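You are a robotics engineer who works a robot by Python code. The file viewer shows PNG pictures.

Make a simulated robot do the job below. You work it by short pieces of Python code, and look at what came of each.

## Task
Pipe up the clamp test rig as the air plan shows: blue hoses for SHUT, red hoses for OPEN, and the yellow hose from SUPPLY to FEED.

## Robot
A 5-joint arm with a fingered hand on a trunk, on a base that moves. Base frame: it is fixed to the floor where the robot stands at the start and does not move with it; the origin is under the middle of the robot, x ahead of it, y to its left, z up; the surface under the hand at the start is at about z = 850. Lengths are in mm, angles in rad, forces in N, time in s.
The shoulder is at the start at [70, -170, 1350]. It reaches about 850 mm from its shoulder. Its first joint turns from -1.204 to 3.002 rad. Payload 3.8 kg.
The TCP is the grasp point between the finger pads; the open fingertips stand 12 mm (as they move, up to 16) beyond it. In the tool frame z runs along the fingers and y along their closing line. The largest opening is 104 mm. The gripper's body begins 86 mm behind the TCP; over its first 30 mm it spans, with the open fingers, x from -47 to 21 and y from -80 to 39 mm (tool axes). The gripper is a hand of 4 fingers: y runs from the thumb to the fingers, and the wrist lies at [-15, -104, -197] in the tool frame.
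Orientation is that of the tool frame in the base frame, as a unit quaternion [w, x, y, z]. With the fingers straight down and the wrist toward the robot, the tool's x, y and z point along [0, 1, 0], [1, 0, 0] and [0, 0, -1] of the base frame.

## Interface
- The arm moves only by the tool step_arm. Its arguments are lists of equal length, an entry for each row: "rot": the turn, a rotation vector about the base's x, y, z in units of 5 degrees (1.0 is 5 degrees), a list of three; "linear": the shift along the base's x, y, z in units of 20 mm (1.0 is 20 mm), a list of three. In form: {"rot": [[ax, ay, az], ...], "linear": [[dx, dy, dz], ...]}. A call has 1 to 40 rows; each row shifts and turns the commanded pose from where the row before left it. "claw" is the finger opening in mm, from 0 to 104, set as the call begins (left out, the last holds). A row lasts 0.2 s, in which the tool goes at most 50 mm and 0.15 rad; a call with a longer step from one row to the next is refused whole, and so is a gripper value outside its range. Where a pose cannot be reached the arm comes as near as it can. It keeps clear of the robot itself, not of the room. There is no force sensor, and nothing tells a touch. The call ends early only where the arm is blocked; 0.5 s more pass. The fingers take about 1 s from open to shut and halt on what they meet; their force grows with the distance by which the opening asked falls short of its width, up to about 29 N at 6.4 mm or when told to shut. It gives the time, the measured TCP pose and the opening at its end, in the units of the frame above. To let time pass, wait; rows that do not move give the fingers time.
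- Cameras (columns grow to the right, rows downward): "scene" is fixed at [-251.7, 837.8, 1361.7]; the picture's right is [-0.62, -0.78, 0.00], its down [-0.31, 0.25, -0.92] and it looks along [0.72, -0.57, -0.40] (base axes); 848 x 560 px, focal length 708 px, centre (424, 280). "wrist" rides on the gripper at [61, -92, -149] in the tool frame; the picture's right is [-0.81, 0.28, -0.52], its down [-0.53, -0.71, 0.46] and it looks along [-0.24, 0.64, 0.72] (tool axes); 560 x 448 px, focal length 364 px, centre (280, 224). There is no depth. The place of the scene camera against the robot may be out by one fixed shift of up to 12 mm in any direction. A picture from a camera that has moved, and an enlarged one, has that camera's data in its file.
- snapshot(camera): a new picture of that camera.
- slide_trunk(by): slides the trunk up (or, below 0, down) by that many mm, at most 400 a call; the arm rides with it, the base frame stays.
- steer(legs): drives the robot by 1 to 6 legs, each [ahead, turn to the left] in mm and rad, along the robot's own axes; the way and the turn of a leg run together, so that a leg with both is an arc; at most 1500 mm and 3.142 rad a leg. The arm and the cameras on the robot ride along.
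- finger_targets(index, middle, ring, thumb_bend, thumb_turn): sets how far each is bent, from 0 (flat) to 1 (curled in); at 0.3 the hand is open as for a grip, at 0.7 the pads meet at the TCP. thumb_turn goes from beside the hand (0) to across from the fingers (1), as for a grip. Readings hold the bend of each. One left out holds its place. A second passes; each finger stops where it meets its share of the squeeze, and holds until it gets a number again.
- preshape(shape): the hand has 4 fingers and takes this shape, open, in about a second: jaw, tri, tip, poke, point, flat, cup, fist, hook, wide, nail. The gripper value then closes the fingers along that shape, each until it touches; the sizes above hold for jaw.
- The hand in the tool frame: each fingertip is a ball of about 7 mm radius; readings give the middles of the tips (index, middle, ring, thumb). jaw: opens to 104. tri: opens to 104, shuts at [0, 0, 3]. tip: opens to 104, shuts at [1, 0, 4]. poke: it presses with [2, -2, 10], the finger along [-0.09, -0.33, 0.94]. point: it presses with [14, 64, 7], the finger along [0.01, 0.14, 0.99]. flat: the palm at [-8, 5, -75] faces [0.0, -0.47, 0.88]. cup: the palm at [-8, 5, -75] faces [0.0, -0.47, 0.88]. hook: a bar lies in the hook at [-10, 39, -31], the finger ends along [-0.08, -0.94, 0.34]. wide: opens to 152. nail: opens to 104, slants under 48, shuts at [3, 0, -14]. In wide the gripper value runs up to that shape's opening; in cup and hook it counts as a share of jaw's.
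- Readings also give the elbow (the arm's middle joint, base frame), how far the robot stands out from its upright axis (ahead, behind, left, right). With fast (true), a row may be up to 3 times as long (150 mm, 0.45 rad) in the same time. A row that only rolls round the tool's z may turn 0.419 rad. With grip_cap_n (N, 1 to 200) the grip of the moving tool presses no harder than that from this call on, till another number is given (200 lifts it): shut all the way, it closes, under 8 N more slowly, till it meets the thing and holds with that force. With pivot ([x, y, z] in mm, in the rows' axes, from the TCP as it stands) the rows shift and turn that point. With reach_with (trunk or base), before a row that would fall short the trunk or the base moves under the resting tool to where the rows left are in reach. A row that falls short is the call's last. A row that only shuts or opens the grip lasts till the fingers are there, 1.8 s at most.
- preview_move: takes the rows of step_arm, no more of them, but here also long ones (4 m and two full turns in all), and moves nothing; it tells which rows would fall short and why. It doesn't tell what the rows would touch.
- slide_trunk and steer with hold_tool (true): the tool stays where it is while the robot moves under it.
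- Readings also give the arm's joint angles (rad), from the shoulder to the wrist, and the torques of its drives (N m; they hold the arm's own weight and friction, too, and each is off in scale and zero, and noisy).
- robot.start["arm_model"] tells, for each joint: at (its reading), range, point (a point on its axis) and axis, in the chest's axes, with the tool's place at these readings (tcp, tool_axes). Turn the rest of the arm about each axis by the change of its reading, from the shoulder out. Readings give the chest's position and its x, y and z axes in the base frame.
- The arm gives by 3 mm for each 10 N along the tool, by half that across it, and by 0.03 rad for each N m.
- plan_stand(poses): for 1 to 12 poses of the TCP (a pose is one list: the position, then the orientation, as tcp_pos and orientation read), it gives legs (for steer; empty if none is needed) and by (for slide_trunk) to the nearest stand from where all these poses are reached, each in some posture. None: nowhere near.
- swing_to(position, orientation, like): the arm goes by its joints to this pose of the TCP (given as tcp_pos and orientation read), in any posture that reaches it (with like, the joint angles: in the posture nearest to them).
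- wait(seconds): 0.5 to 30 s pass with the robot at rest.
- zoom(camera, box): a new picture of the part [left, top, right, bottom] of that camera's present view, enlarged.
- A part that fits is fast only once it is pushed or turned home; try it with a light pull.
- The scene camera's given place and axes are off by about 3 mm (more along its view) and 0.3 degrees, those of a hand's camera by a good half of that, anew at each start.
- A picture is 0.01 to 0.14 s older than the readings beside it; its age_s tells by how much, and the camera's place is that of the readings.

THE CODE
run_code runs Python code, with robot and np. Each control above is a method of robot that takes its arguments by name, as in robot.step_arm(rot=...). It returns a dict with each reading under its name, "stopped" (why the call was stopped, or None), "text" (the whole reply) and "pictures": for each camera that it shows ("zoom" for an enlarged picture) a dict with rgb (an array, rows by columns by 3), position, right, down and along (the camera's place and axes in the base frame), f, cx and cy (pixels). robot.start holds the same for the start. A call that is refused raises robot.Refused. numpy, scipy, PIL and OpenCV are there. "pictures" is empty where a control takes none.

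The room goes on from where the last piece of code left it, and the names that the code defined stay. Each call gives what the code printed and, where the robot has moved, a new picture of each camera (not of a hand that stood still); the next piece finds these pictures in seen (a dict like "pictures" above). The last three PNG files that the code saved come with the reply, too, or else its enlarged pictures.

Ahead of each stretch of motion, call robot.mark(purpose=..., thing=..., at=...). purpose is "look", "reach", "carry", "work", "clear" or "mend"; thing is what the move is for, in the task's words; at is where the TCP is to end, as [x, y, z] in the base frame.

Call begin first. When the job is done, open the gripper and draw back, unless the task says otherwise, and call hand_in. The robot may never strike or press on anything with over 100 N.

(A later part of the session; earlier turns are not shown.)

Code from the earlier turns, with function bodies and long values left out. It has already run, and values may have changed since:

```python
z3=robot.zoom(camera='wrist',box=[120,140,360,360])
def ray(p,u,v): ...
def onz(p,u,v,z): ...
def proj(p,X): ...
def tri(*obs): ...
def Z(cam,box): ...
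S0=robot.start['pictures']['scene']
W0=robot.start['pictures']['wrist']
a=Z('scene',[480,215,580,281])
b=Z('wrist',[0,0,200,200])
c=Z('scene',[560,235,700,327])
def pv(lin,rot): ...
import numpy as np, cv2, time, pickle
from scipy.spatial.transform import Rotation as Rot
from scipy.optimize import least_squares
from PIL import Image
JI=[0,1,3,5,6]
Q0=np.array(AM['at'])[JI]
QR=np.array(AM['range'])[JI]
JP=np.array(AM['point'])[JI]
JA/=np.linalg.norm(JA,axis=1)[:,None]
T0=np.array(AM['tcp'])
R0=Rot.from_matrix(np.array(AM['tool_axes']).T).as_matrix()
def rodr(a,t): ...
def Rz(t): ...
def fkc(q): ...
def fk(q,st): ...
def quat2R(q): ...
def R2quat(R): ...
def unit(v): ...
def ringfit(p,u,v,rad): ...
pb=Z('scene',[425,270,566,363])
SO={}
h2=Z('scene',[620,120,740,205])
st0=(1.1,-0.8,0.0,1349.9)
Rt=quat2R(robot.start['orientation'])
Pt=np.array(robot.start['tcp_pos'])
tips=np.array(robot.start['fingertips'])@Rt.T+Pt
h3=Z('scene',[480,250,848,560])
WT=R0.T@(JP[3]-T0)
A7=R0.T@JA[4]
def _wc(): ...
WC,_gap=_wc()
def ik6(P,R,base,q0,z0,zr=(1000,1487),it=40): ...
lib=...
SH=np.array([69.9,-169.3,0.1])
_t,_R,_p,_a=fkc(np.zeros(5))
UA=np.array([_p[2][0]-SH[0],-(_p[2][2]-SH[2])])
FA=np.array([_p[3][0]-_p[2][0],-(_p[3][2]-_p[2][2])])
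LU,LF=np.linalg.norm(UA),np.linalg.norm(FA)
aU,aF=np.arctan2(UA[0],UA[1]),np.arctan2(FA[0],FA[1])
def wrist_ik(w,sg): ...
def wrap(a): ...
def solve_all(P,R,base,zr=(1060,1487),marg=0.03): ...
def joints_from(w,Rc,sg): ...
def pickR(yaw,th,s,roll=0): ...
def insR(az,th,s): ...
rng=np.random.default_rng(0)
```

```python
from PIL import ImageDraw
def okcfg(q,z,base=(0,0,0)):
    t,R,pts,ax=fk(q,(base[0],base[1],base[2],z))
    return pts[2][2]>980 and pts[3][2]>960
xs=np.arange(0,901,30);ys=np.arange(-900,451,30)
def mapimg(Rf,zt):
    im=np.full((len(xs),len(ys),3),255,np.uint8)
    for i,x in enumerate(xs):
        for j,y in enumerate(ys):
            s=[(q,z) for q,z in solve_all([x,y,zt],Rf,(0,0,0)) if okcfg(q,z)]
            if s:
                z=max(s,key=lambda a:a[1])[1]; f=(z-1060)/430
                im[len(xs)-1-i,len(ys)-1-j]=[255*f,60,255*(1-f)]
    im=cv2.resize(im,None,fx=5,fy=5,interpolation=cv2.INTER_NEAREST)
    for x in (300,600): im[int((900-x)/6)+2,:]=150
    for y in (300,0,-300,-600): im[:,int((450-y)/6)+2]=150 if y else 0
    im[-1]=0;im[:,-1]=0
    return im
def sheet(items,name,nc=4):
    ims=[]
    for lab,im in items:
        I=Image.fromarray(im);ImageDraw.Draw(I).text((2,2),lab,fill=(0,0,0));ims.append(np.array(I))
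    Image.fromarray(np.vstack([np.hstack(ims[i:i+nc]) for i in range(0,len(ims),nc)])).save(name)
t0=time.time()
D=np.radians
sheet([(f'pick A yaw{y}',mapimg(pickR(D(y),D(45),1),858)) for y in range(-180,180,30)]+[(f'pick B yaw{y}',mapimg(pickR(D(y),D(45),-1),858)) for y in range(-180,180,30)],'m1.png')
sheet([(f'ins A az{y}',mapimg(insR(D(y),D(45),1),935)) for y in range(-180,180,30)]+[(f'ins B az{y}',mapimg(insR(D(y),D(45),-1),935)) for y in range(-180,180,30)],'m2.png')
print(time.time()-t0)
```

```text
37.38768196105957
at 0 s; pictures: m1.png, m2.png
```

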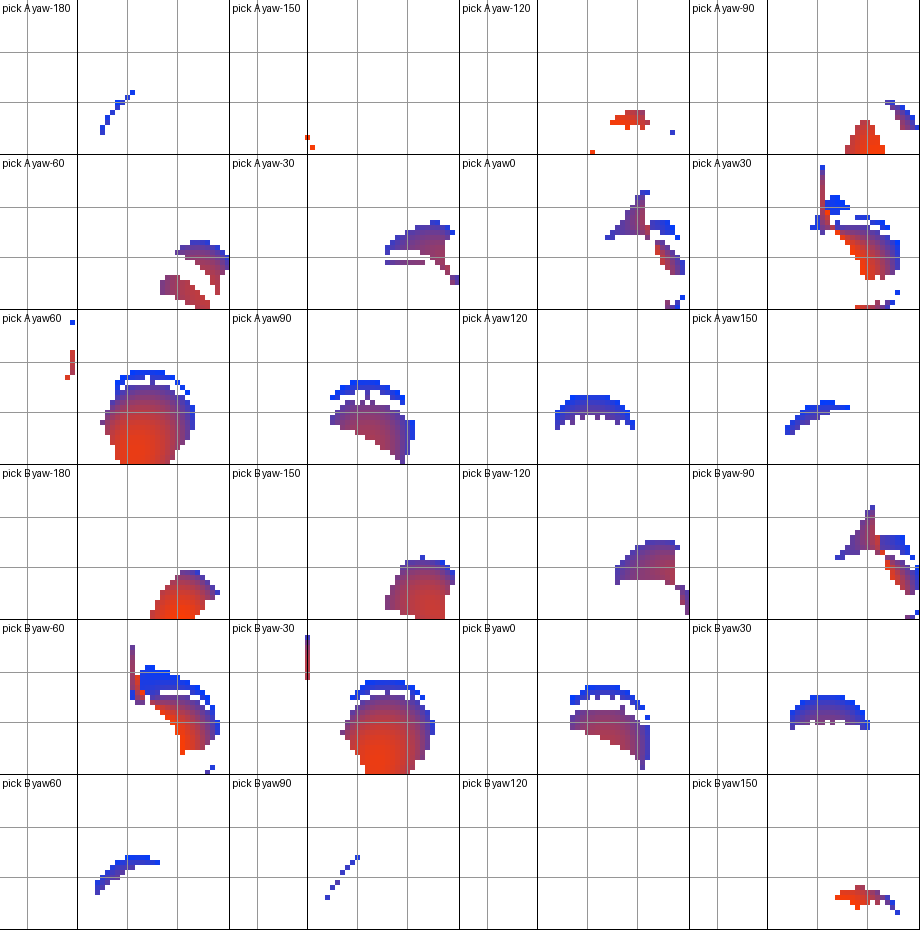

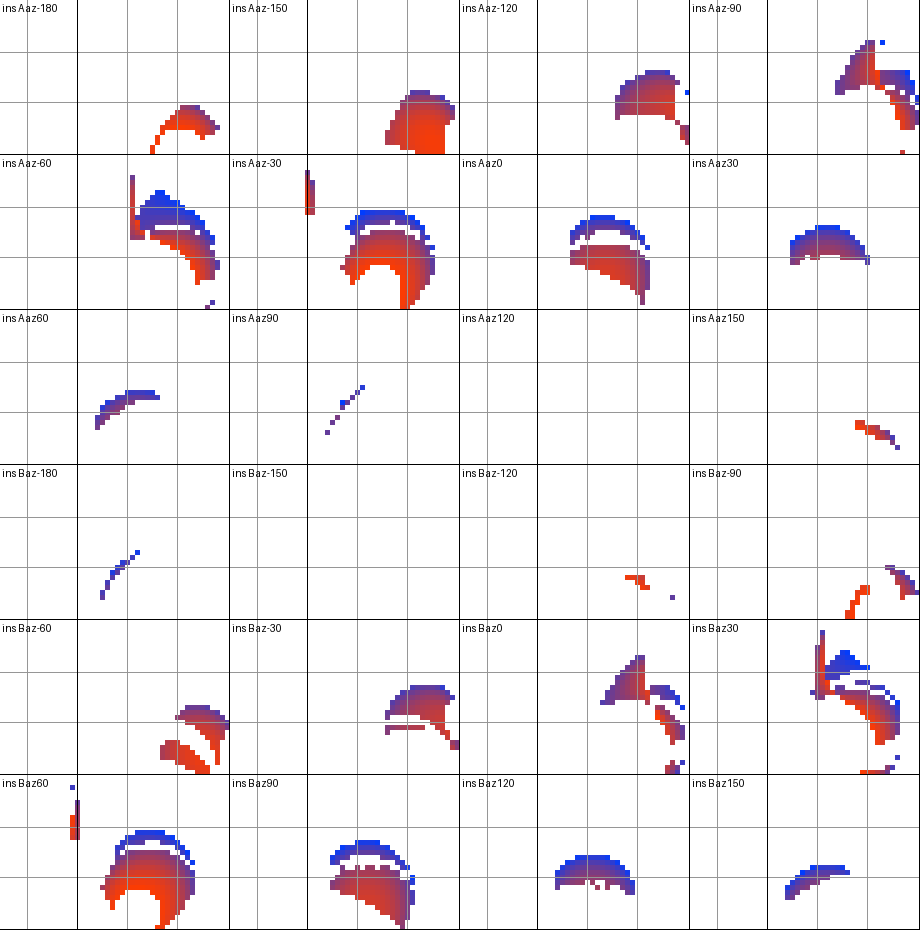

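```python
lib = r'''
def tiles(box,zf=4.0):
    w,h=848/zf,560/zf; out=[]
    nx=int(np.ceil((box[2]-box[0])/(w-4)));ny=int(np.ceil((box[3]-box[1])/(h-4)))
    for i in range(nx):
        for j in range(ny):
            l=min(max(0,box[0]+i*(w-4)),848-w);t=min(max(0,box[1]+j*(h-4)),560-h)
            out.append(Z('scene',[l,t,l+w,t+h]))
    return out
def topview(pics,xr,yr,z,res=0.6,name='top.png',grid=50,fix=None):
    X=np.arange(xr[1],xr[0],-res);Y=np.arange(yr[1],yr[0],-res)
    G=np.stack(np.meshgrid(X,Y,indexing='ij')+(np.full((len(X),len(Y)),float(z)),),-1) if isinstance(np.meshgrid(X,Y),tuple) else np.stack(np.meshgrid(X,Y,indexing='ij')+[np.full((len(X),len(Y)),float(z))],-1)
    out=np.zeros(G.shape,np.uint8)
    for p in pics:
        if fix: p=fix(p)
        uv=(proj(p,G)-0.5).astype(np.float32);H,W=p['rgb'].shape[:2]
        m=(uv[...,0]>=0)&(uv[...,0]<=W-1)&(uv[...,1]>=0)&(uv[...,1]<=H-1)&((G-p['position'])@p['along']>0)
        out[m]=cv2.remap(p['rgb'],uv[...,0],uv[...,1],cv2.INTER_LINEAR)[m]
    I=Image.fromarray(out);d=ImageDraw.Draw(I)
    for x in range(int(np.ceil(xr[0]/grid)*grid),int(xr[1]),grid):
        d.text((0,(xr[1]-x)/res-5),str(x),fill=(255,255,0))
        for y in range(int(np.ceil(yr[0]/grid)*grid),int(yr[1]),grid):
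            u,v=(yr[1]-y)/res,(xr[1]-x)/res; d.line([u-3,v,u+3,v],fill=(255,255,255));d.line([u,v-3,u,v+3],fill=(255,255,255))
    for y in range(int(np.ceil(yr[0]/grid)*grid),int(yr[1]),grid): d.text(((yr[1]-y)/res-10,0),str(y),fill=(255,255,0))
    I.save(name); return out
'''
open('lib4.py','w').write(lib); exec(lib)
TL=tiles([80,320,500,540]);TR=tiles([540,200,720,290],6)
topview(TL,(220,760),(280,780),853,0.6,'tl.png');topview(TR,(280,700),(-520,-120),853,0.55,'tr.png');topview([W0,z3['pictures']['zoom']],(280,700),(-520,-120),853,0.55,'tw.png');
```

```text
at 0 s; pictures: tl.png, tr.png, tw.png
```

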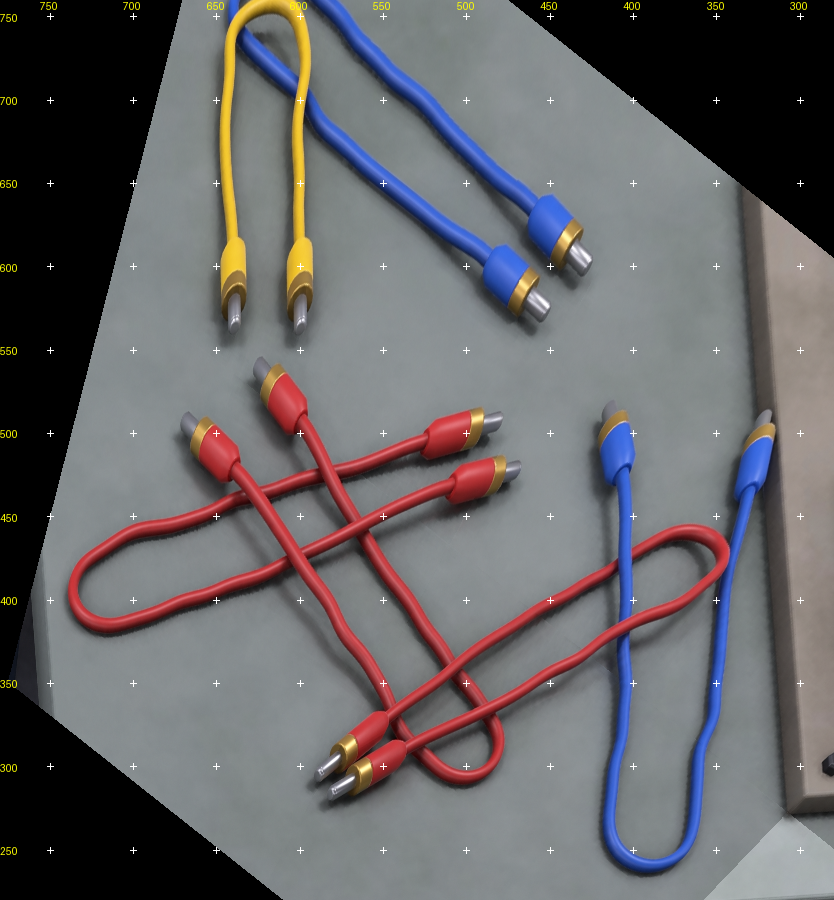

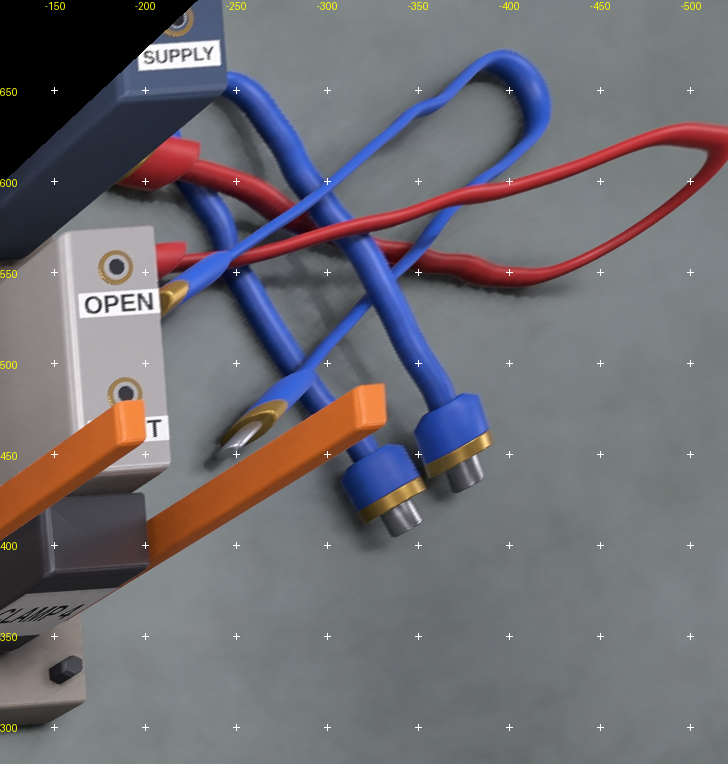

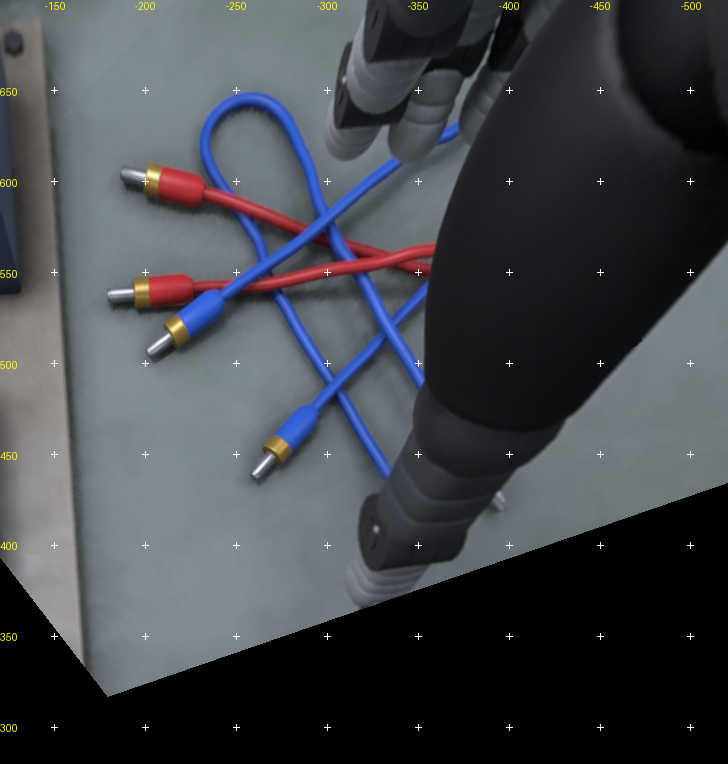

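```python
robot.mark(purpose='reach',thing='blue hose plug',at=[410,-252,1028])
r=robot.preshape(shape='tip'); print(r['text'])
h2=Z('scene',[620,110,750,205]); h4=Z('wrist',[180,100,500,448])
```

```text
t: 0.9
tcp_pos: [410.0, -251.6, 1028.5]
orientation: [0.0, 0.708, 0.706, 0.0]
opening: 102.9
shape: tip
bend: [0.31, 0.9, 0.92, 0.3, 0.97]
fingertips: [[0.3, 57.8, 2.4], [-10.0, -3.9, -41.5], [-24.9, -6.5, -49.7], [0.5, -59.7, 1.4]]
joint angles: [-0.925, 2.433, 0.0, 2.41, 0.0, -0.841, 2.433]
joint torques: [9.42, 5.8, -0.52, 0.86, -0.19, -0.27, 0.08]
elbow: [293.9, -392.0, 1481.5]
trunk travel left (down, up): [-803.0, 137.0]
robot x, y, heading: [-1.5, -0.1, -0.0]
stands out: [476.0, 272.0, 309.0, 468.0]
chest position: [1.0, -0.8, 1349.9]
chest axes: [[1.0, 0.0, 0.0], [0.0, 1.0, 0.0002], [0.0, -0.0002, 1.0]]
at 1 s; pictures: scene, wrist, 038_zoom.png, 039_zoom.png
```

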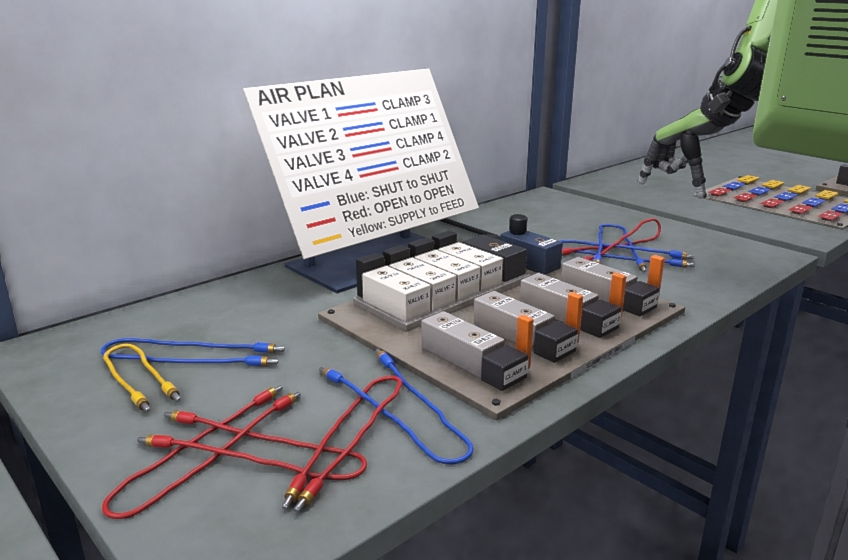

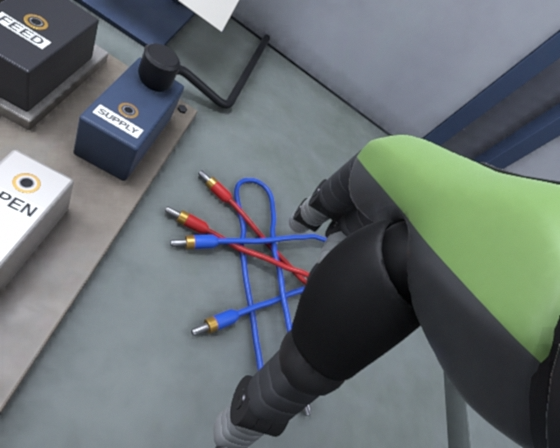

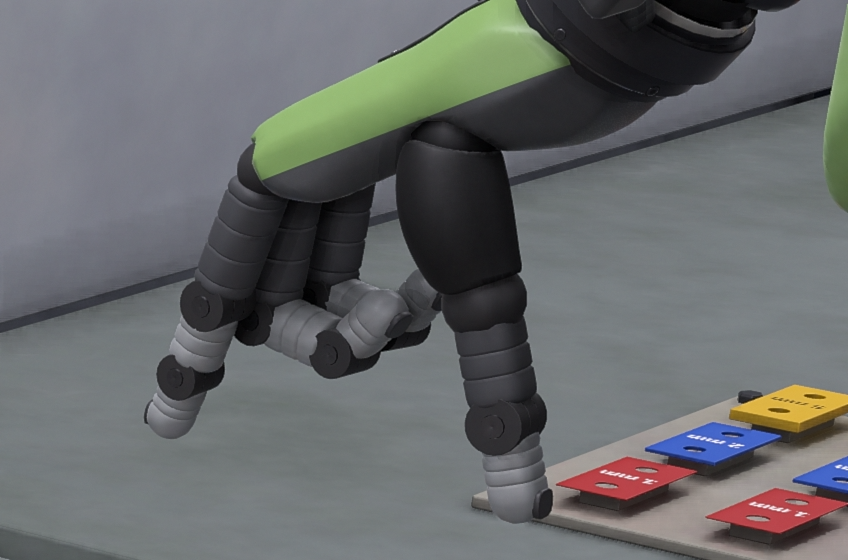

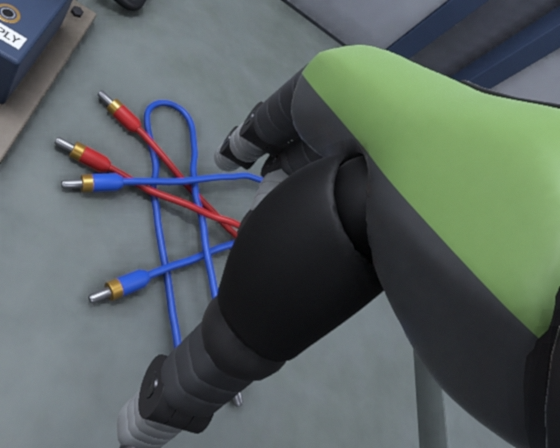

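```python
lib = r'''
def crop(p,u,v,rad,k=4,marks=(),lines=(),step=None):
    H,W=p['rgb'].shape[:2]
    M=np.array([[k,0,-(u-rad)*k+(k-1)/2],[0,k,-(v-rad)*k+(k-1)/2]],float)
    I=Image.fromarray(cv2.warpAffine(p['rgb'],M,(int(2*rad*k),int(2*rad*k)),flags=cv2.INTER_CUBIC));d=ImageDraw.Draw(I)
    T=lambda a,b:((a-(u-rad))*k,(b-(v-rad))*k)
    for m in marks:
        x,y=T(m[0],m[1]);d.line([x-4,y,x+4,y],fill=(0,255,0));d.line([x,y-4,x,y+4],fill=(0,255,0))
        if len(m)>2: r=m[2]*k;d.ellipse([x-r,y-r,x+r,y+r],outline=(0,255,0))
    for L in lines: d.line([T(*a) for a in L],fill=(0,255,0))
    return np.array(I)
def saverow(ims,name):
    h=max(i.shape[0] for i in ims)
    Image.fromarray(np.hstack([np.pad(i,((0,h-i.shape[0]),(0,2),(0,0))) for i in ims])).save(name)
'''
open('lib5.py','w').write(lib); exec(lib)
r0=r
hw=Z('wrist',[270,185,350,249])
print(h2['f'],hw['f'])
Rt=quat2R(r0['orientation']);Pt=np.array(r0['tcp_pos']);tips=np.array(r0['fingertips'])@Rt.T+Pt
print(proj(h2,tips),proj(hw,tips),7*hw['f']/((tips[0]-hw['position'])@hw['along']))
uv=proj(hw,tips[0])
saverow([crop(h2,171,414,45,3,[(171,414,24.5)]),crop(h2,513,495,45,3,[(513,495,27)]),crop(hw,uv[0],uv[1],135,1,[(uv[0],uv[1],7*hw['f']/((tips[0]-hw['position'])@hw['along']))])],'c.png')
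```

```text
4176.2 2549.9
[[222.3 403.1]
 [442.8 294.3]
 [484.1 260.7]
 [573.6 485.5]] [[ 212.4  200.7]
 [ 512.7  661.2]
 [ 793.8  776.4]
 [-279.2 1630.4]] 80.78879588627025
at 1 s; pictures: c.png
```

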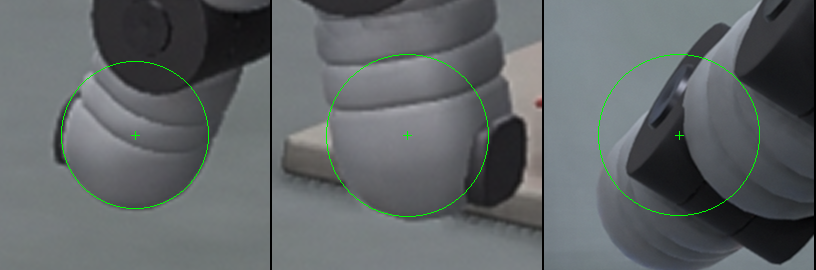

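```python
lib = r'''
PN=['V1O','V2O','V3O','V4O','V1S','V2S','V3S','V4S','C1O','C2O','C3O','C4O','C1S','C2S','C3S','C4S','FEED','SUP']
CAMR_T=np.array([[-0.81,0.28,-0.52],[-0.53,-0.71,0.46],[-0.24,0.64,0.72]])
CAL={'scene':np.zeros(6),'wrist':np.zeros(6)}
def kind(p): return 'scene' if np.linalg.norm(np.array(p['position'])-[-251.7,837.8,1361.7])<40 else 'wrist'
def fix(p,cal=None):
    if p.get('fixed') and cal is None: return p
    p=p.get('raw',p)
    c=(cal or CAL)[kind(p)]
    A=np.array([p['right'],p['down'],p['along']],float).T
    u,s,vt=np.linalg.svd(A);A=u@vt
    B=A@Rot.from_rotvec(c[3:6]).as_matrix()
    o=dict(p);o.update(position=np.array(p['position'])+A@c[:3],right=B[:,0],down=B[:,1],along=B[:,2],fixed=True,raw=p)
    return o
def ports_from(g):
    # g: yaw, Vx,Vy,Vz, vpitch, vgap, Cx,Cy,Cz,cpitch,cgap, FEED xy, SUP xyz
    ex=np.array([np.cos(g[0]),np.sin(g[0]),0]);ey=np.array([-ex[1],ex[0],0]);P={}
    for i in range(4):
        P[f'V{i+1}O']=g[1:4]-ey*g[4]*i;P[f'V{i+1}S']=P[f'V{i+1}O']-ex*g[5]
        P[f'C{i+1}O']=g[6:9]-ey*g[9]*i;P[f'C{i+1}S']=P[f'C{i+1}O']-ex*g[10]
    P['FEED']=np.r_[g[11:13],g[3]];P['SUP']=g[13:16].copy()
    return P
def light(p): 
    p=p.get('raw',p); return {k:v for k,v in p.items() if k!='rgb'}
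def bundle(verbose=True):
    global CAL,PORT,GG,FREE
    fn=list(FREE)
    views=sorted({o[4] for o in OBS if o[4] is not None})
    def unpack(x):
        cal={'scene':x[:6],'wrist':x[6:12]};P=ports_from(x[12:28])
        for i,n in enumerate(fn): P[n]=x[28+3*i:31+3*i]
        k=28+3*len(fn)
        return cal,P,{v:x[k+6*i:k+6*i+6] for i,v in enumerate(views)}
    def res(x,show=False):
        cal,P,VW=unpack(x);r=[];cache={}
        for n,p,u,v,view,sg in OBS:
            if id(p) not in cache:
                c=dict(cal)
                if view is not None: c['wrist']=cal['wrist']+VW[view]
                cache[id(p)]=fix(p,c)
            f=cache[id(p)];X=P[n] if isinstance(n,str) else n
            e=(proj(f,X)-[u,v])*((X-f['position'])@f['along'])/f['f']
            r+=list(e/sg)
            if show and np.abs(e).max()>2*sg: print('  off',n,kind(p),view,np.round(e,2))
        r+=list(x[:3]/7)+list(x[3:6]/0.005)+list(x[6:9]/1.8)+list(x[9:12]/0.003)
        for v in VW.values(): r+=list(v[:3]/0.3)+list(v[3:]/0.0012)
        for n,X,sg in KNOWN: r+=list((P[n]-X)/sg)
        return np.array(r)
    x0=np.r_[CAL['scene'],CAL['wrist'],GG,np.ravel([FREE[n] for n in fn]),np.zeros(6*len(views))]
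    s=least_squares(res,x0,x_scale='jac',loss='soft_l1',f_scale=2)
    CAL,P,VW=unpack(s.x);GG=s.x[12:28];PORT={n:P[n] for n in PN};FREE={n:P[n] for n in fn}
    if verbose:
        res(s.x,True);print('cost',round(s.cost,1),'n',len(OBS))
        for k in CAL: print(k,np.round(CAL[k][:3],2),np.round(np.degrees(CAL[k][3:]),2).tolist())
        print('g',np.round(np.degrees(GG[0]),2),np.round(GG[1:],1),{n:np.round(v,1).tolist() for n,v in FREE.items()})
    return VW
'''
open('lib6.py','w').write(lib); exec(lib)
OBS=[(n,light(p),u,v,None,0.15) for n,(p,u,v) in SO.items()]
lb=light(b)
OBS+=[('SUP',lb,287.5,247.4,0,0.25),('FEED',lb,80.4,49.4,0,0.25),('C4O',lb,59.1,410.3,0,0.25)]
lh=light(h2)
OBS+=[(tips[0],lh,171,414,None,1.5),(tips[3],lh,513,496,None,1.5)]
zz=light(z3['pictures']['zoom'])
OBS+=[('tipA2',light(c),510,217,None,0.6),('tipA2',zz,185,391,0,0.6),('bolt',lb,408.5,243,0,0.5)][:2]
OBS+=[('sc1',light(a),553,284,None,0.8),('sc1',lb,181,262,0,0.8),('sc2',light(a),700,230,None,0.8),('sc2',lb,306,332,0,0.8)]
FREE={'tipA2':np.array([445,-260,855.]),'sc1':np.array([545,-77,905.]),'sc2':np.array([548,-128,905.])}
KNOWN=[]
GG=np.array([D(3.7),615,222,915,56.4,54.6,446,235,900,110.6,63.7,598,-5,580,-106,906.])
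bundle();
```

```text
cost 4.3 n 29
scene [ 8.1  1.5 -3.6] [0.15, 0.31, -0.03]
wrist [ 0.1 -2.7  0.5] [0.09, 0.02, 0.02]
g 3.84 [ 603.4  227.6  923.7   56.1   54.   437.9  239.7  907.9  110.1   62.9  586.9   -4.3  568.4 -103.9  915.8] {'tipA2': [441.1, -257.7, 856.4], 'sc1': [534.0, -81.6, 914.1], 'sc2': [536.8, -130.7, 914.8]}
at 1 s; pictures: none, as the robot has not moved
```

```python
Sf=fix(S0);Wf=fix(W0)
print('sign BR',tri((Sf,480,208),(Wf,222,30)))
BR=tri((Sf,480,208),(Wf,222,30))[0]
BL=onz(Sf,305,258,BR[2]);print('BL',BL)
e=unit(BL-BR);n=np.array([e[1],-e[0],0])
def onplane(p,u,v,X0,n):
    o,d=ray(p,u,v);return o+d*((X0-o)@n)/(d@n)
print('TL',onplane(Sf,244,88,BL,e),'TR',onplane(Sf,429,69,BR,e))
for nm,(u,v) in dict(sb1=(285,265),sb2=(335,291),tFR=(818,262),tBR=(545,186),tB=(0,340),tL=(120,557),tL2=(0,375),tF=(330,557),nFR=(828,252),nb=(553,181),plFL=(498,419),plFR=(686,315),plBL=(320,322)).items(): print(nm,onz(Sf,u,v,852))
print('leg foot nb',onz(Sf,480+648/2.0*1.0*0+ (648-h3['cx'])*708.5/h3['f']+424-480,(545-h3['cy'])*708.5/h3['f']+280,0))
f3=fix(h3)
print('leg top', onplane(f3,690,100,np.array([0,-500,0.]),np.array([0,1,0.])),onplane(f3,600,555,np.array([0,-500,0.]),np.array([0,1,0.])))
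# levers and black heads, in the vertical plane beside clamp 1
zc=fix(pb)
ex=np.array([np.cos(GG[0]),np.sin(GG[0]),0]);ey=np.array([-ex[1],ex[0],0])
for nm,u,v,z in [('C1 blk back-left',-3,292,0),('C1 back-right',110,249,0),('C1 front-left',345,480,0),('C1 front-right',477,420,0),('C2 bl',298,172,0),('C2 br',415,127,0),('C2 fl',660,327,0),('C2 fr',778,273,0)]:
    X=onz(zc,u,v,PORT['C1O'][2])-PORT[nm[:2]+'O'];print(nm,round(X@ex,1),round(X@ey,1))
zb=Z('scene',[470,300,600,400])
```

```text
sign BR (array([ 745.3, -116.3,  932.7]), [1.33, 1.33])
BL [717.8 303.2 932.7]
TL [ 868.9  313.1 1191.6] TR [ 898.5 -106.3 1190.1]
sb1 [893.3 252.  852. ]
sb2 [729.1 242.2 852. ]
tFR [ 263.2 -571.8  852. ]
tBR [ 967.3 -561.3  852. ]
tB [889.  739.8 852. ]
tL [325.  735.9 852. ]
tL2 [773.3 759.9 852. ]
tF [200.3 579.1 852. ]
nFR [ 275.9 -644.1  852. ]
nb [ 988.2 -616.   852. ]
plFL [266.3 292.4 852. ]
plFR [ 289.1 -158.5  852. ]
plBL [639.9 326.3 852. ]
leg foot nb [ 330.6 -678.7    0. ]
leg top [ 323.1 -500.   757.3] [ 316.5 -500.   101.6]
C1 blk back-left 20.6 16.7
C1 back-right 19.6 -20.0
C1 front-left -99.8 23.1
C1 front-right -100.6 -19.6
C2 bl 20.0 23.1
C2 br 19.0 -20.0
C2 fl -98.5 23.2
C2 fr -99.1 -20.8
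at 1 s; pictures: 042_zoom.png
```

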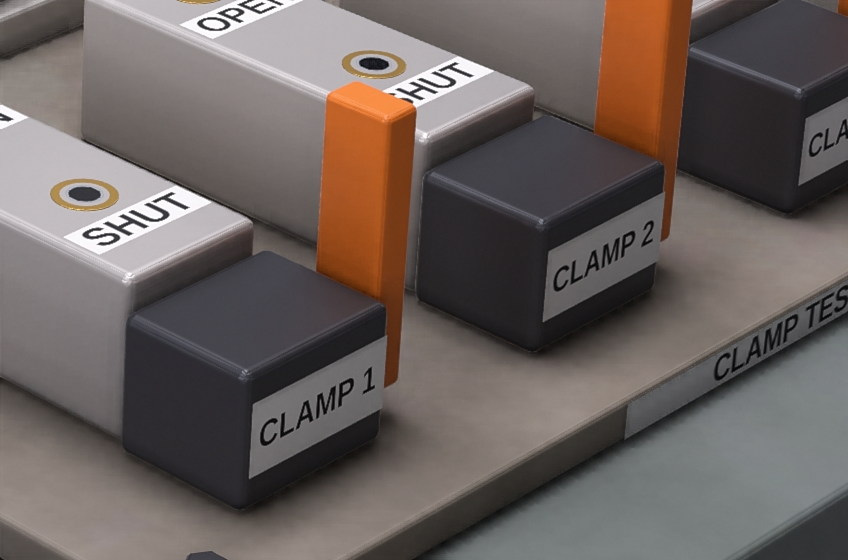

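```python
lib = r'''
D=np.radians
ZT=850.0
INST={}   # port -> installed
def rigaxes():
    ex=np.array([np.cos(GG[0]),np.sin(GG[0]),0]);return ex,np.array([-ex[1],ex[0],0])
def build_env():
    global BOX,BOXN,RIGR
    ex,ey=rigaxes();RIGR=np.array([ex,ey,[0,0,1]]);B=[];N=[]
    def add(n,P,x0,x1,y0,y1,z1,z0=800):
        c=RIGR@P;B.append([c[0]+x0,c[1]+y0,z0,c[0]+x1,c[1]+y1,z1]);N.append(n)
    zc=PORT['C1O'][2];zv=PORT['V1O'][2]
    for i in range(1,5):
        P=PORT[f'C{i}O'];add(f'C{i}',P,-100,20,-22,23,zc);add(f'head{i}',P,-148,-100,-23,24,zc-3);add(f'lever{i}',P,-140,-108,-39,-22,zc+42)
        P=PORT[f'V{i}O'];add(f'V{i}',P,-88,26,-28,28,zv);add(f'sol{i}',P,26,56,-24,24,zv+14)
    add('FEEDb',PORT['FEED'],-62,54,-36,34,zv);add('SUPb',PORT['SUP'],-38,92,-27,27,PORT['SUP'][2]);add('knob',PORT['SUP'],45,82,-18,18,PORT['SUP'][2]+36)
    add('plate',PORT['C1O'],-172,212,-392,70,ZT+12)
    add('signbase',PORT['C1O'],285,460,-300,-10,ZT+10)
    for n in INST: add('plug'+n,PORT[n],-8,8,-8,8,PORT[n][2]+36)
    BOX=np.array(B);BOXN=N
SG0=np.array([745.,-116,930]);SGU=unit([-27.5,419.5,0]);SGV=unit([152,10,258]);SGN=np.cross(SGU,SGV)
def edge_x(y): return 232-0.055*y
def envdist(P,names=False):
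    P=np.atleast_2d(P);Q=P@RIGR.T
    d=np.maximum(BOX[None,:,:3]-Q[:,None],Q[:,None]-BOX[None,:,3:])
    db=np.linalg.norm(np.maximum(d,0),axis=2)+np.minimum(d.max(2),0)
    e=np.stack([edge_x(P[:,1])-P[:,0],P[:,2]-ZT],1);dt=np.linalg.norm(np.maximum(e,0),axis=1)+np.minimum(e.max(1),0)
    S=P-SG0;a=S@SGU;b_=S@SGV;ds=np.sqrt((a-np.clip(a,0,421))**2+(b_-np.clip(b_,0,302))**2+(S@SGN)**2)-4
    dw=(950-0.055*P[:,1])-P[:,0]
    A=np.c_[db,dt,ds,dw]
    if names: return A.min(1),[(BOXN+['table','sign','wall'])[i] for i in A.argmin(1)]
    return A.min(1)
def hand_spheres(op):
    h=op/2+7
    S=[[0.5,h,3,7.3],[0.5,-h,3,7.8],[2,h*0.8+9,-13,9],[4,h*0.45+25,-35,10],[5,33,-58,10],[6,28,-80,12],
       [0,-h*0.85-8,-21,10],[2,-h*0.5-25,-45,13],[4,-h*0.3-30,-65,17],[4,-40,-88,19],
       [-11,13,-28,8.5],[-11,37,-37,10],[-26,8,-35,8.5],[-28,33,-42,10],[-25,-6,-50,7.5],[-30,28,-80,14],
       [-30,0,-92,17],[-28,-30,-108,20],[2,0,-97,17],[0,-28,-112,21],[-15,-62,-140,39],[-15,-82,-168,42],[-15,-104,-197,48],[64,-99,-157,22],[45,-105,-170,16]]
    return np.array(S,float)
HN=['itip','ttip','idip','ipip','iprox','imcp','tip_','tmcp','thenar','tbase','mdip','mpip','rdip','rpip','rtip','rmcp','palm1','palm2','palm3','palm4','flange','wr1','wrist','cam','cam2']+['fa']*4+['ua']*4
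def body_spheres(q,st,op=30):
    t,R,pts,ax=fk(q,st);S=hand_spheres(op);P=S[:,:3]@R.T+t
    A=[pts[3]+(pts[2]-pts[3])*f for f in (.25,.5,.75,1)]+[pts[2]+(pts[1]-pts[2])*f for f in (.2,.4,.6,.8)]
    return np.vstack([P,A]),np.r_[S[:,3],48,50,54,60,58,58,58,58]
def selfdist(P,r,st):
    C=Rz(st[2]);Q=(P-[st[0],st[1],st[3]])@C;out=[]
    for lo,hi in (([-200,-125,-160],[125,150,250]),([-200,-90,-1200],[-25,90,0])):
        d=np.maximum(np.array(lo)-Q,Q-np.array(hi));out.append(np.linalg.norm(np.maximum(d,0),axis=1)+np.minimum(d.max(1),0)-r)
    return np.minimum(*out)
def clearance(q,st,op=30,skip=0,why=False):
    P,r=body_spheres(q,st,op)
    if why:
        d,n=envdist(P,True);d=d-r;i=skip+np.argmin(d[skip:]);s=selfdist(P[:-3],r[:-3],st)
        return round(float(d[i]),1),HN[i],n[i],'self',round(float(s.min())),HN[s.argmin()]
    return (envdist(P)-r)[skip:].min(),selfdist(P[:-3],r[:-3],st).min()
LEGS=np.array([[310,-530],[330,-680],[235,705],[230,850],[620,-520],[620,730]],float)
def base_clear(x,y,h):
    x,y,h=np.broadcast_arrays(x,y,h);c,s=np.cos(h),np.sin(h);m=np.full(x.shape,1e9)
    for L in LEGS:
        a=(L[0]-x)*c+(L[1]-y)*s;b_=-(L[0]-x)*s+(L[1]-y)*c
        m=np.minimum(m,np.hypot(np.maximum(np.abs(a)-275,0),np.maximum(np.abs(b_)-309,0))-35)
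    for a,b_ in ((-25,90),(-25,-90),(-210,90),(-210,-90)):
        m=np.minimum(m,edge_x(y+a*s+b_*c)-(x+a*c-b_*s))
    for a,b_ in ((125,150),(125,-230),(-200,150),(-200,-125)):
        m=np.minimum(m,edge_x(y+a*s+b_*c)+140-(x+a*c-b_*s))
    m=np.minimum(m,np.hypot(x+252,y-838)-330)
    return m
def stands_for(P,R,hs=np.arange(-30,151,5),zr=(1130,1470),marg=0.12):
    out=[];W=np.array(P,float)+R@WC
    q1,q4=np.meshgrid(np.arange(-1.0,2.2,0.06),np.arange(0.55,QR[2,1]-marg,0.06));q1=q1.ravel();q4=q4.ravel()
    u=np.stack([np.cos(q1),0*q1,np.sin(q1)],-1);v0=np.stack([np.sin(q1),0*q1,-np.cos(q1)],-1);Y=np.array([0,1.,0])
    a=UA[0]+LF*np.sin(aF+q4);b_=UA[1]+LF*np.cos(aF+q4)
    for hd in hs:
        h=D(hd);C=Rz(h);Rc=C.T@R;a7=Rc@A7
        q2=np.arctan2(-a7[1],v0@a7);q2=(q2+0.5)%np.pi-0.5
        v=v0*np.cos(q2)[:,None]-Y*np.sin(q2)[:,None];n=np.cross(u,v)
        q6=wrap(np.arctan2(u@a7,v@a7)-q4);m=np.cross(a7,n);q7=np.arctan2(m@Rc[:,0],n@Rc[:,0])
        o=W-(SH+a[:,None]*u+b_[:,None]*v)@C.T
        Q=np.c_[q1,q2,q4,q6,q7]
        el=o[:,2]+(UA[0]*u+UA[1]*v)[:,2]
        ok=np.all(Q>QR[:,0]+marg,1)&np.all(Q<QR[:,1]-marg,1)&(o[:,2]>zr[0])&(o[:,2]<zr[1])&(el>1010)&(base_clear(o[:,0],o[:,1],h)>30)&(o[:,0]>-420)
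        out.append(np.c_[o[ok,:2],np.full(ok.sum(),h),o[ok,2],Q[ok]])
    return np.vstack(out)
def arc_end(b,L,t,f=1.0):
    L=L*f;t=t*f;ch=L*np.sinc(t/2/np.pi)
    return np.array([b[0]+ch*np.cos(b[2]+t/2),b[1]+ch*np.sin(b[2]+t/2),b[2]+t])
def leg_cost(legs): return sum(np.hypot(l[0]/350,l[1]/0.9)+0.25 for l in legs)
def leg_options(b0,b1):
    dx,dy=b1[0]-b0[0],b1[1]-b0[1];r=np.hypot(dx,dy);an=np.arctan2(dy,dx);out=[]
    if r<5: return [[[0,b1[2]-b0[2]]]]
    for sg in (1,-1):
        a=an if sg>0 else an+np.pi
        t=2*wrap(a-b0[2])
        if abs(t)<2.6: out.append([[sg*r/np.sinc(t/2/np.pi),t],[0,b1[2]-b0[2]-t]])
        t=2*wrap(b1[2]-a)
        if abs(t)<2.6: out.append([[0,b1[2]-t-b0[2]],[sg*r/np.sinc(t/2/np.pi),t]])
        t=wrap(a-b0[2]);out.append([[0,t],[sg*r,0],[0,b1[2]-b0[2]-t]])
    out=[[l for l in o if abs(l[0])>3 or abs(l[1])>0.02] for o in out]
    return sorted(out,key=leg_cost)
def leg_path(b0,legs,n=12):
    b=np.array(b0[:3],float);out=[b]
    for L,t in legs:
        out+=[arc_end(b,L,t,f) for f in np.linspace(0,1,n+1)[1:]];b=out[-1]
    return np.array(out)
def best_legs(b0,b1):
    for o in leg_options(b0,b1):
        p=leg_path(b0,o,8)
        if base_clear(p[:,0],p[:,1],p[:,2]).min()>20 and p[:,2].min()>-1.0 and p[:,2].max()<2.9: return o
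    return None
def upd(r):
    global CUR,ST,Q,TP,TR_
    CUR=r;c=r['chest position'];a=r['chest axes'][0]
    ST=np.array([c[0],c[1],np.arctan2(a[1],a[0]),c[2]]);Q=np.array(r['joint angles'])[JI]
    TP=np.array(r['tcp_pos'],float);TR_=quat2R(r['orientation'])
    return r
def ins_options(P,base,th,s=1,azs=range(-90,91,10),op=16,zr=(1130,1470),pt=None):
    out=[]
    for az in azs:
        R=insR(D(az),th,s)
        for q,z in solve_all(P,R,base,zr,0.1):
            c,sc=clearance(q,(base[0],base[1],base[2],z),op,skip=2)
            if c>2 and sc>10: out.append((az,z,q,c))
    return out
'''
open('lib7.py','w').write(lib); exec(lib)
upd(r0);build_env()
ex,ey=rigaxes()
for u,v in ((329,96),(386,118)):
    X=onplane(fix(zb),u,v,PORT['C1O']-24*ey,ey);print('lever',RIGR@(X-PORT['C1O']))
TH=D(40)
S=stands_for([522,-228,858],pickR(D(128),TH,1));print(len(S))
c=np.array([leg_cost(leg_options(ST,s)[0])+abs(s[3]-ST[3])/400 for s in S]);o=np.argsort(c)
np.set_printoptions(precision=2)
for i in o[:200:20]: print(round(c[i],2),S[i],np.round(best_legs(ST,S[i]),2).tolist(),clearance(S[i,4:],S[i,:4],30,2,True))
```

```text
lever [-118.4  -24.    39.4]
lever [-135.8  -24.    39.9]
1778
0.99 [ 149.88   20.12    0.26 1255.66   -1.      1.62    1.69    0.67    1.7 ] [[150.72, 0.24]] (9.7, 'rdip', 'table', 'self', 258, 'ua')
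1.32 [ 128.45    9.35    0.35 1268.89   -1.      1.54    1.63    0.68    1.7 ] [[127.99, 0.16], [0.0, 0.19]] (9.7, 'rdip', 'table', 'self', 258, 'ua')
1.41 [  69.28   -0.93    0.44 1257.36   -0.94    1.54    1.51    0.75    1.79] [[68.28, 0.0], [0.0, 0.44]] (9.7, 'rdip', 'table', 'self', 258, 'ua')
1.5 [ 185.61   -2.55    0.17 1241.73   -1.      1.69    1.87    0.54    1.69] [[184.62, 0.0], [0.0, 0.18]] (9.7, 'rdip', 'table', 'self', 254, 'cam')
1.6 [ -33.43  -24.54    0.87 1304.45   -0.88    1.2     0.91    1.08    1.8 ] [[0.0, 0.33], [-42.33, 0.54]] (9.7, 'rdip', 'table', 'self', 240, 'ua')
1.67 [ -79.01  -21.88    0.7  1212.71   -0.82    1.5     1.03    1.06    1.98] [[-83.67, 0.52], [0.0, 0.18]] (9.7, 'rdip', 'table', 'self', 257, 'ua')
1.74 [ -86.76  -58.98    0.79 1239.1    -0.82    1.42    1.03    1.      1.97] [[0.0, 0.39], [-106.0, 0.4]] (9.7, 'rdip', 'table', 'self', 255, 'ua')
1.8 [ -62.6     0.6     0.61 1196.35   -0.82    1.57    1.09    1.06    1.99] [[-63.62, -0.04], [0.0, 0.65]] (9.7, 'rdip', 'table', 'self', 258, 'ua')
1.86 [-120.72  -38.11    0.7  1156.49   -0.76    1.6     0.97    1.12    2.11] [[-129.21, 0.59], [0.0, 0.1]] (9.7, 'rdip', 'table', 'self', 258, 'ua')
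1.96 [-134.78  -80.43    0.79 1179.15   -0.76    1.55    0.97    1.05    2.11] [[0.0, 0.28], [-159.13, 0.51]] (9.7, 'rdip', 'table', 'self', 258, 'ua')
at 1 s; pictures: none, as the robot has not moved
```

```python
lib = r'''
def ik5(P,R,st,q0,Wr=None,off=None,it=60):
    """position exact, orientation as near as it can; Wr 3x3 weights on the base-frame rotation error; off: tool point"""
    q=np.array(q0,float);Wr=np.eye(3) if Wr is None else Wr
    for k in range(it):
        t,Rr,pts,ax=fk(q,st)
        if off is not None: t=t+Rr@off
        er=Rot.from_matrix(R@Rr.T).as_rotvec()
        e=np.r_[(P-t)/10,Wr@er]
        J=np.vstack([np.cross(ax,t-pts).T/10,Wr@ax.T])
        d=np.linalg.solve(J.T@J+1e-5*np.eye(5),J.T@e);m=np.abs(d).max()
        if m>0.2:d*=0.2/m
        q=np.clip(q+d,QR[:,0]+0.03,QR[:,1]-0.03)
        if m<2e-6:break
    t,Rr,_,_=fk(q,st)
    if off is not None: t=t+Rr@off
    return q,np.linalg.norm(P-t),np.degrees(Rot.from_matrix(R@Rr.T).as_rotvec())
def ik_axis(P,ptool,st,q0,off,axis=(0,0,-1.),it=60):
    """tool point off at P, tool direction ptool along axis; the spin is free"""
    q=np.array(q0,float);axis=np.array(axis,float)
    for k in range(it):
        t,Rr,pts,ax=fk(q,st);t=t+Rr@off;a=Rr@ptool
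        e=np.r_[(P-t)/100,axis-a]
        J=np.vstack([np.cross(ax,t-pts).T/100,np.cross(ax,a).T])
        d=np.linalg.solve(J.T@J+1e-6*np.eye(5),J.T@e);m=np.abs(d).max()
        if m>0.15:d*=0.15/m
        q=np.clip(q+d,QR[:,0]+0.03,QR[:,1]-0.03)
        if m<2e-6:break
    t,Rr,_,_=fk(q,st)
    return q,np.linalg.norm(P-t-Rr@off),np.degrees(np.arccos(np.clip((Rr@ptool)@axis,-1,1)))
def spline_q(qs,st,n=200):
    from scipy.interpolate import PchipInterpolator
    qs=np.array(qs);F=[fk(q,st) for q in qs]
    d=[max(np.hypot(np.linalg.norm(F[i+1][0]-F[i][0]),150*np.linalg.norm(qs[i+1]-qs[i])),1e-3) for i in range(len(qs)-1)]
    s=np.r_[0,np.cumsum(d)]
    if len(qs)==2: return qs[0]+(qs[1]-qs[0])*np.linspace(0,1,n)[:,None]
    return PchipInterpolator(s,qs)(np.linspace(0,s[-1],n))
def time_path(path,st,v=36,w=0.11,v0=None,v1=None,acc=9):
    F=[fk(q,st)[:2] for q in path]
    ds=np.array([max(np.linalg.norm(F[i+1][0]-F[i][0]),Rot.from_matrix(F[i+1][1]@F[i][1].T).magnitude()*36/w,np.abs(path[i+1]-path[i]).max()*36/0.14,1e-6) for i in range(len(F)-1)])
    s=np.r_[0,np.cumsum(ds)];L=s[-1];v0=v0 or acc;v1=v1 or acc
    xs=[0.]
    while xs[-1]<L:
        x=xs[-1];xs.append(x+min(v,np.sqrt(v0**2+2*acc*x),np.sqrt(v1**2+acc*max(L-x-v1,0))))
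    xs=np.array(xs)*L/xs[-1]
    return np.array([[np.interp(x,s,path[:,j]) for j in range(5)] for x in xs])
def rows_of(qs,st):
    F=[fk(q,st)[:2] for q in qs]
    lin=[((F[i+1][0]-F[i][0])/20).tolist() for i in range(len(F)-1)]
    rot=[(np.degrees(Rot.from_matrix(F[i+1][1]@F[i][1].T).as_rotvec())/5).tolist() for i in range(len(F)-1)]
    return lin,rot
def check(path,st,op=30,skip=0,every=4):
    pp=list(path[::every])+[path[-1]]
    c=[clearance(q,st,op,skip) for q in pp];i=int(np.argmin([a[0] for a in c]));j=int(np.argmin([a[1] for a in c]))
    T=np.array([fk(q,st)[0] for q in pp])
    print('path: min clear',clearance(pp[i],st,op,skip,True)[:3],'at',round(i/(len(pp)-1),2),'self',round(c[j][1]),'z',T[:,2].min().round(),T[:,2].max().round(),'len',np.linalg.norm(np.diff(T,axis=0),axis=1).sum().round())
    return c[i][0],c[j][1]
def status(r):
    t,R,_,_=fk(Q,ST)
    print('t',r['t'],'stopped',r['stopped'],'tcp',TP.round(1).tolist(),'op',r['opening'],'st',ST.round(3).tolist(),'q',Q.round(2).tolist(),'model-meas',(t-TP).round(1).tolist(),round(np.degrees(Rot.from_matrix(R@TR_.T).magnitude()),2))
    ex_=[k for k in r if k not in KEYS0]
    for k in ex_: print('  ',k,':',r[k] if r[k] is not None else '')
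KEYS0=set(robot.start.keys())
def go(path,claw=None,cap=None,dry=False,quiet=False,**kw):
    qs=time_path(np.array(path),ST,**kw);lin,rot=rows_of(qs,ST)
    if dry:
        r=robot.preview_move(rot=rot[:40],linear=lin[:40]);print(len(lin),'rows;',r['text'].split('\n')[0][:300]);return
    goal=fk(qs[-1],ST)[:2];off=TP-fk(qs[0],ST)[0]
    for i in range(0,len(lin),40):
        a=dict(rot=rot[i:i+40],linear=lin[i:i+40])
        if claw is not None and i==0:a['claw']=float(claw)
        if cap is not None and i==0:a['grip_cap_n']=float(cap)
        r=upd(robot.step_arm(**a))
        if r['stopped']:break
    if not quiet or r['stopped']:
        status(r);print('   rows',len(lin),'end err',(TP-goal[0]-off).round(1).tolist(),np.degrees(Rot.from_matrix(TR_@goal[1].T).as_rotvec()).round(2).tolist())
    return r
def trunk(z):
    dz=float(z-ST[3])
    while abs(dz)>0.5:
        d=float(np.clip(dz,-400,400));r=upd(robot.slide_trunk(by=d));dz-=d
        if r['stopped']:break
    status(CUR)
def drive(legs):
    r=upd(robot.steer(legs=[[float(a),float(b)] for a,b in legs]));status(r);return r
def check_drive(q,st,legs,op=30):
    p=leg_path(st,legs,10);c=[clearance(q,(b[0],b[1],b[2],st[3]),op)[0] for b in p]
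    T=np.array([fk(q,(b[0],b[1],b[2],st[3]))[0] for b in p])
    print('drive: arm clear',round(min(c)),'base clear',base_clear(p[:,0],p[:,1],p[:,2]).min().round(),'end',p[-1].round(2),'tcp',T[0].round(),T[len(T)//2].round(),T[-1].round());return p[-1]
def posture_cost(q):
    m=np.minimum(q-QR[:,0],QR[:,1]-q)
    return (np.maximum(0.4-m,0)**2).sum()*12+max(0.9-q[2],0)**2*6
def mark(p,t,at): robot.mark(purpose=p,thing=t,at=[float(round(a,1)) for a in at])
'''
open('lib8.py','w').write(lib); exec(lib)
c2=c+np.array([posture_cost(s[4:]) for s in S]);o=np.argsort(c2)
for i in o[:60:5]:
    io=ins_options(PORT['C4S']+[0,0,20],S[i,:3],TH)
    print(round(c2[i],2),S[i],np.round(best_legs(ST,S[i]),2).tolist(),[(a,round(z),round(cl)) for a,z,q,cl in io])
```

```text
1.09 [ 101.01    7.03    0.17 1170.59   -0.82    1.84    1.75    0.69    1.93] [[100.42, 0.16]] [(50, 1257, 5)]
1.34 [  62.82    6.01    0.26 1176.56   -0.82    1.79    1.63    0.75    1.95] [[62.32, 0.22], [0.0, 0.04]] [(50, 1275, 5)]
1.5 [  87.13   16.48    0.26 1204.95   -0.88    1.74    1.63    0.74    1.87] [[0.0, 0.13], [87.9, 0.13]] []
1.54 [ -34.52   -7.95    0.52 1195.03   -0.82    1.63    1.27    0.94    1.99] [[-36.47, 0.4], [0.0, 0.13]] [(20, 1353, 2), (30, 1345, 9), (40, 1336, 14)]
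1.62 [  35.44   10.79    0.26 1142.29   -0.76    1.85    1.57    0.83    2.03] [[0.0, 0.39], [36.36, -0.13]] [(50, 1265, 5)]
1.64 [ 129.48   -0.85    0.17 1197.67   -0.88    1.79    1.81    0.62    1.85] [[128.48, 0.0], [0.0, 0.17]] []
1.69 [  64.34   15.27    0.44 1255.     -0.94    1.54    1.45    0.81    1.79] [[0.0, 0.06], [65.73, 0.38]] []
1.71 [ -75.78  -37.35    0.7  1219.23   -0.82    1.5     1.09    1.      1.98] [[0.0, 0.19], [-85.95, 0.51]] [(20, 1400, 2), (30, 1384, 9), (40, 1369, 14), (50, 1354, 6)]
1.73 [ 149.88   20.12    0.26 1255.66   -1.      1.62    1.69    0.67    1.7 ] [[150.72, 0.24]] []
1.75 [ -96.75  -25.64    0.61 1151.97   -0.76    1.66    1.09    1.06    2.1 ] [[-101.9, 0.5], [0.0, 0.11]] [(20, 1358, 2), (30, 1347, 9), (40, 1334, 14), (50, 1318, 7)]
1.77 [ -89.77  -47.88    0.96 1274.82   -0.82    1.23    0.73    1.18    1.9 ] [[-106.26, 0.96]] [(40, 1447, 13), (50, 1422, 6)]
1.78 [  75.97   22.09    0.61 1310.71   -1.      1.3     1.27    0.9     1.67] [[79.55, 0.59]] []
at 1 s; pictures: none, as the robot has not moved
```

```python
legs=[[-60,0.65]]
e=check_drive(Q,ST,legs,104)
print(solve_all([522,-228,858],pickR(D(128),TH,1),e),[(a,round(z),round(cl)) for a,z,q,cl in ins_options(PORT['C4S']+[0,0,20],e,TH)])
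mark('reach','blue hose',[522,-228,858])
drive(legs)
print(CUR['robot x, y, heading'],CUR['stands out'])
wa=Z('wrist',[0,0,280,224]);wb=Z('wrist',[0,200,280,424])
```

```text
drive: arm clear 73 base clear 188.0 end [-54.86 -19.62   0.65] tcp [ 411. -252. 1028.] [ 440. -113. 1028.] [ 423.   28. 1028.]
[] [(20, 1396, 2), (30, 1381, 9), (40, 1368, 14), (50, 1354, 6)]
t 3.2 stopped None tcp [422.8, 29.2, 1027.6] op 104.0 st [-55.7, -19.3, 0.651, 1350.0] q [-0.92, 2.43, 2.41, -0.84, 2.43] model-meas [-1.3, -0.3, 0.6] 0.13
[-54.7, -16.6, 0.649] [476.0, 272.0, 309.0, 469.0]
at 3 s; pictures: scene, wrist, 044_zoom.png, 045_zoom.png
```

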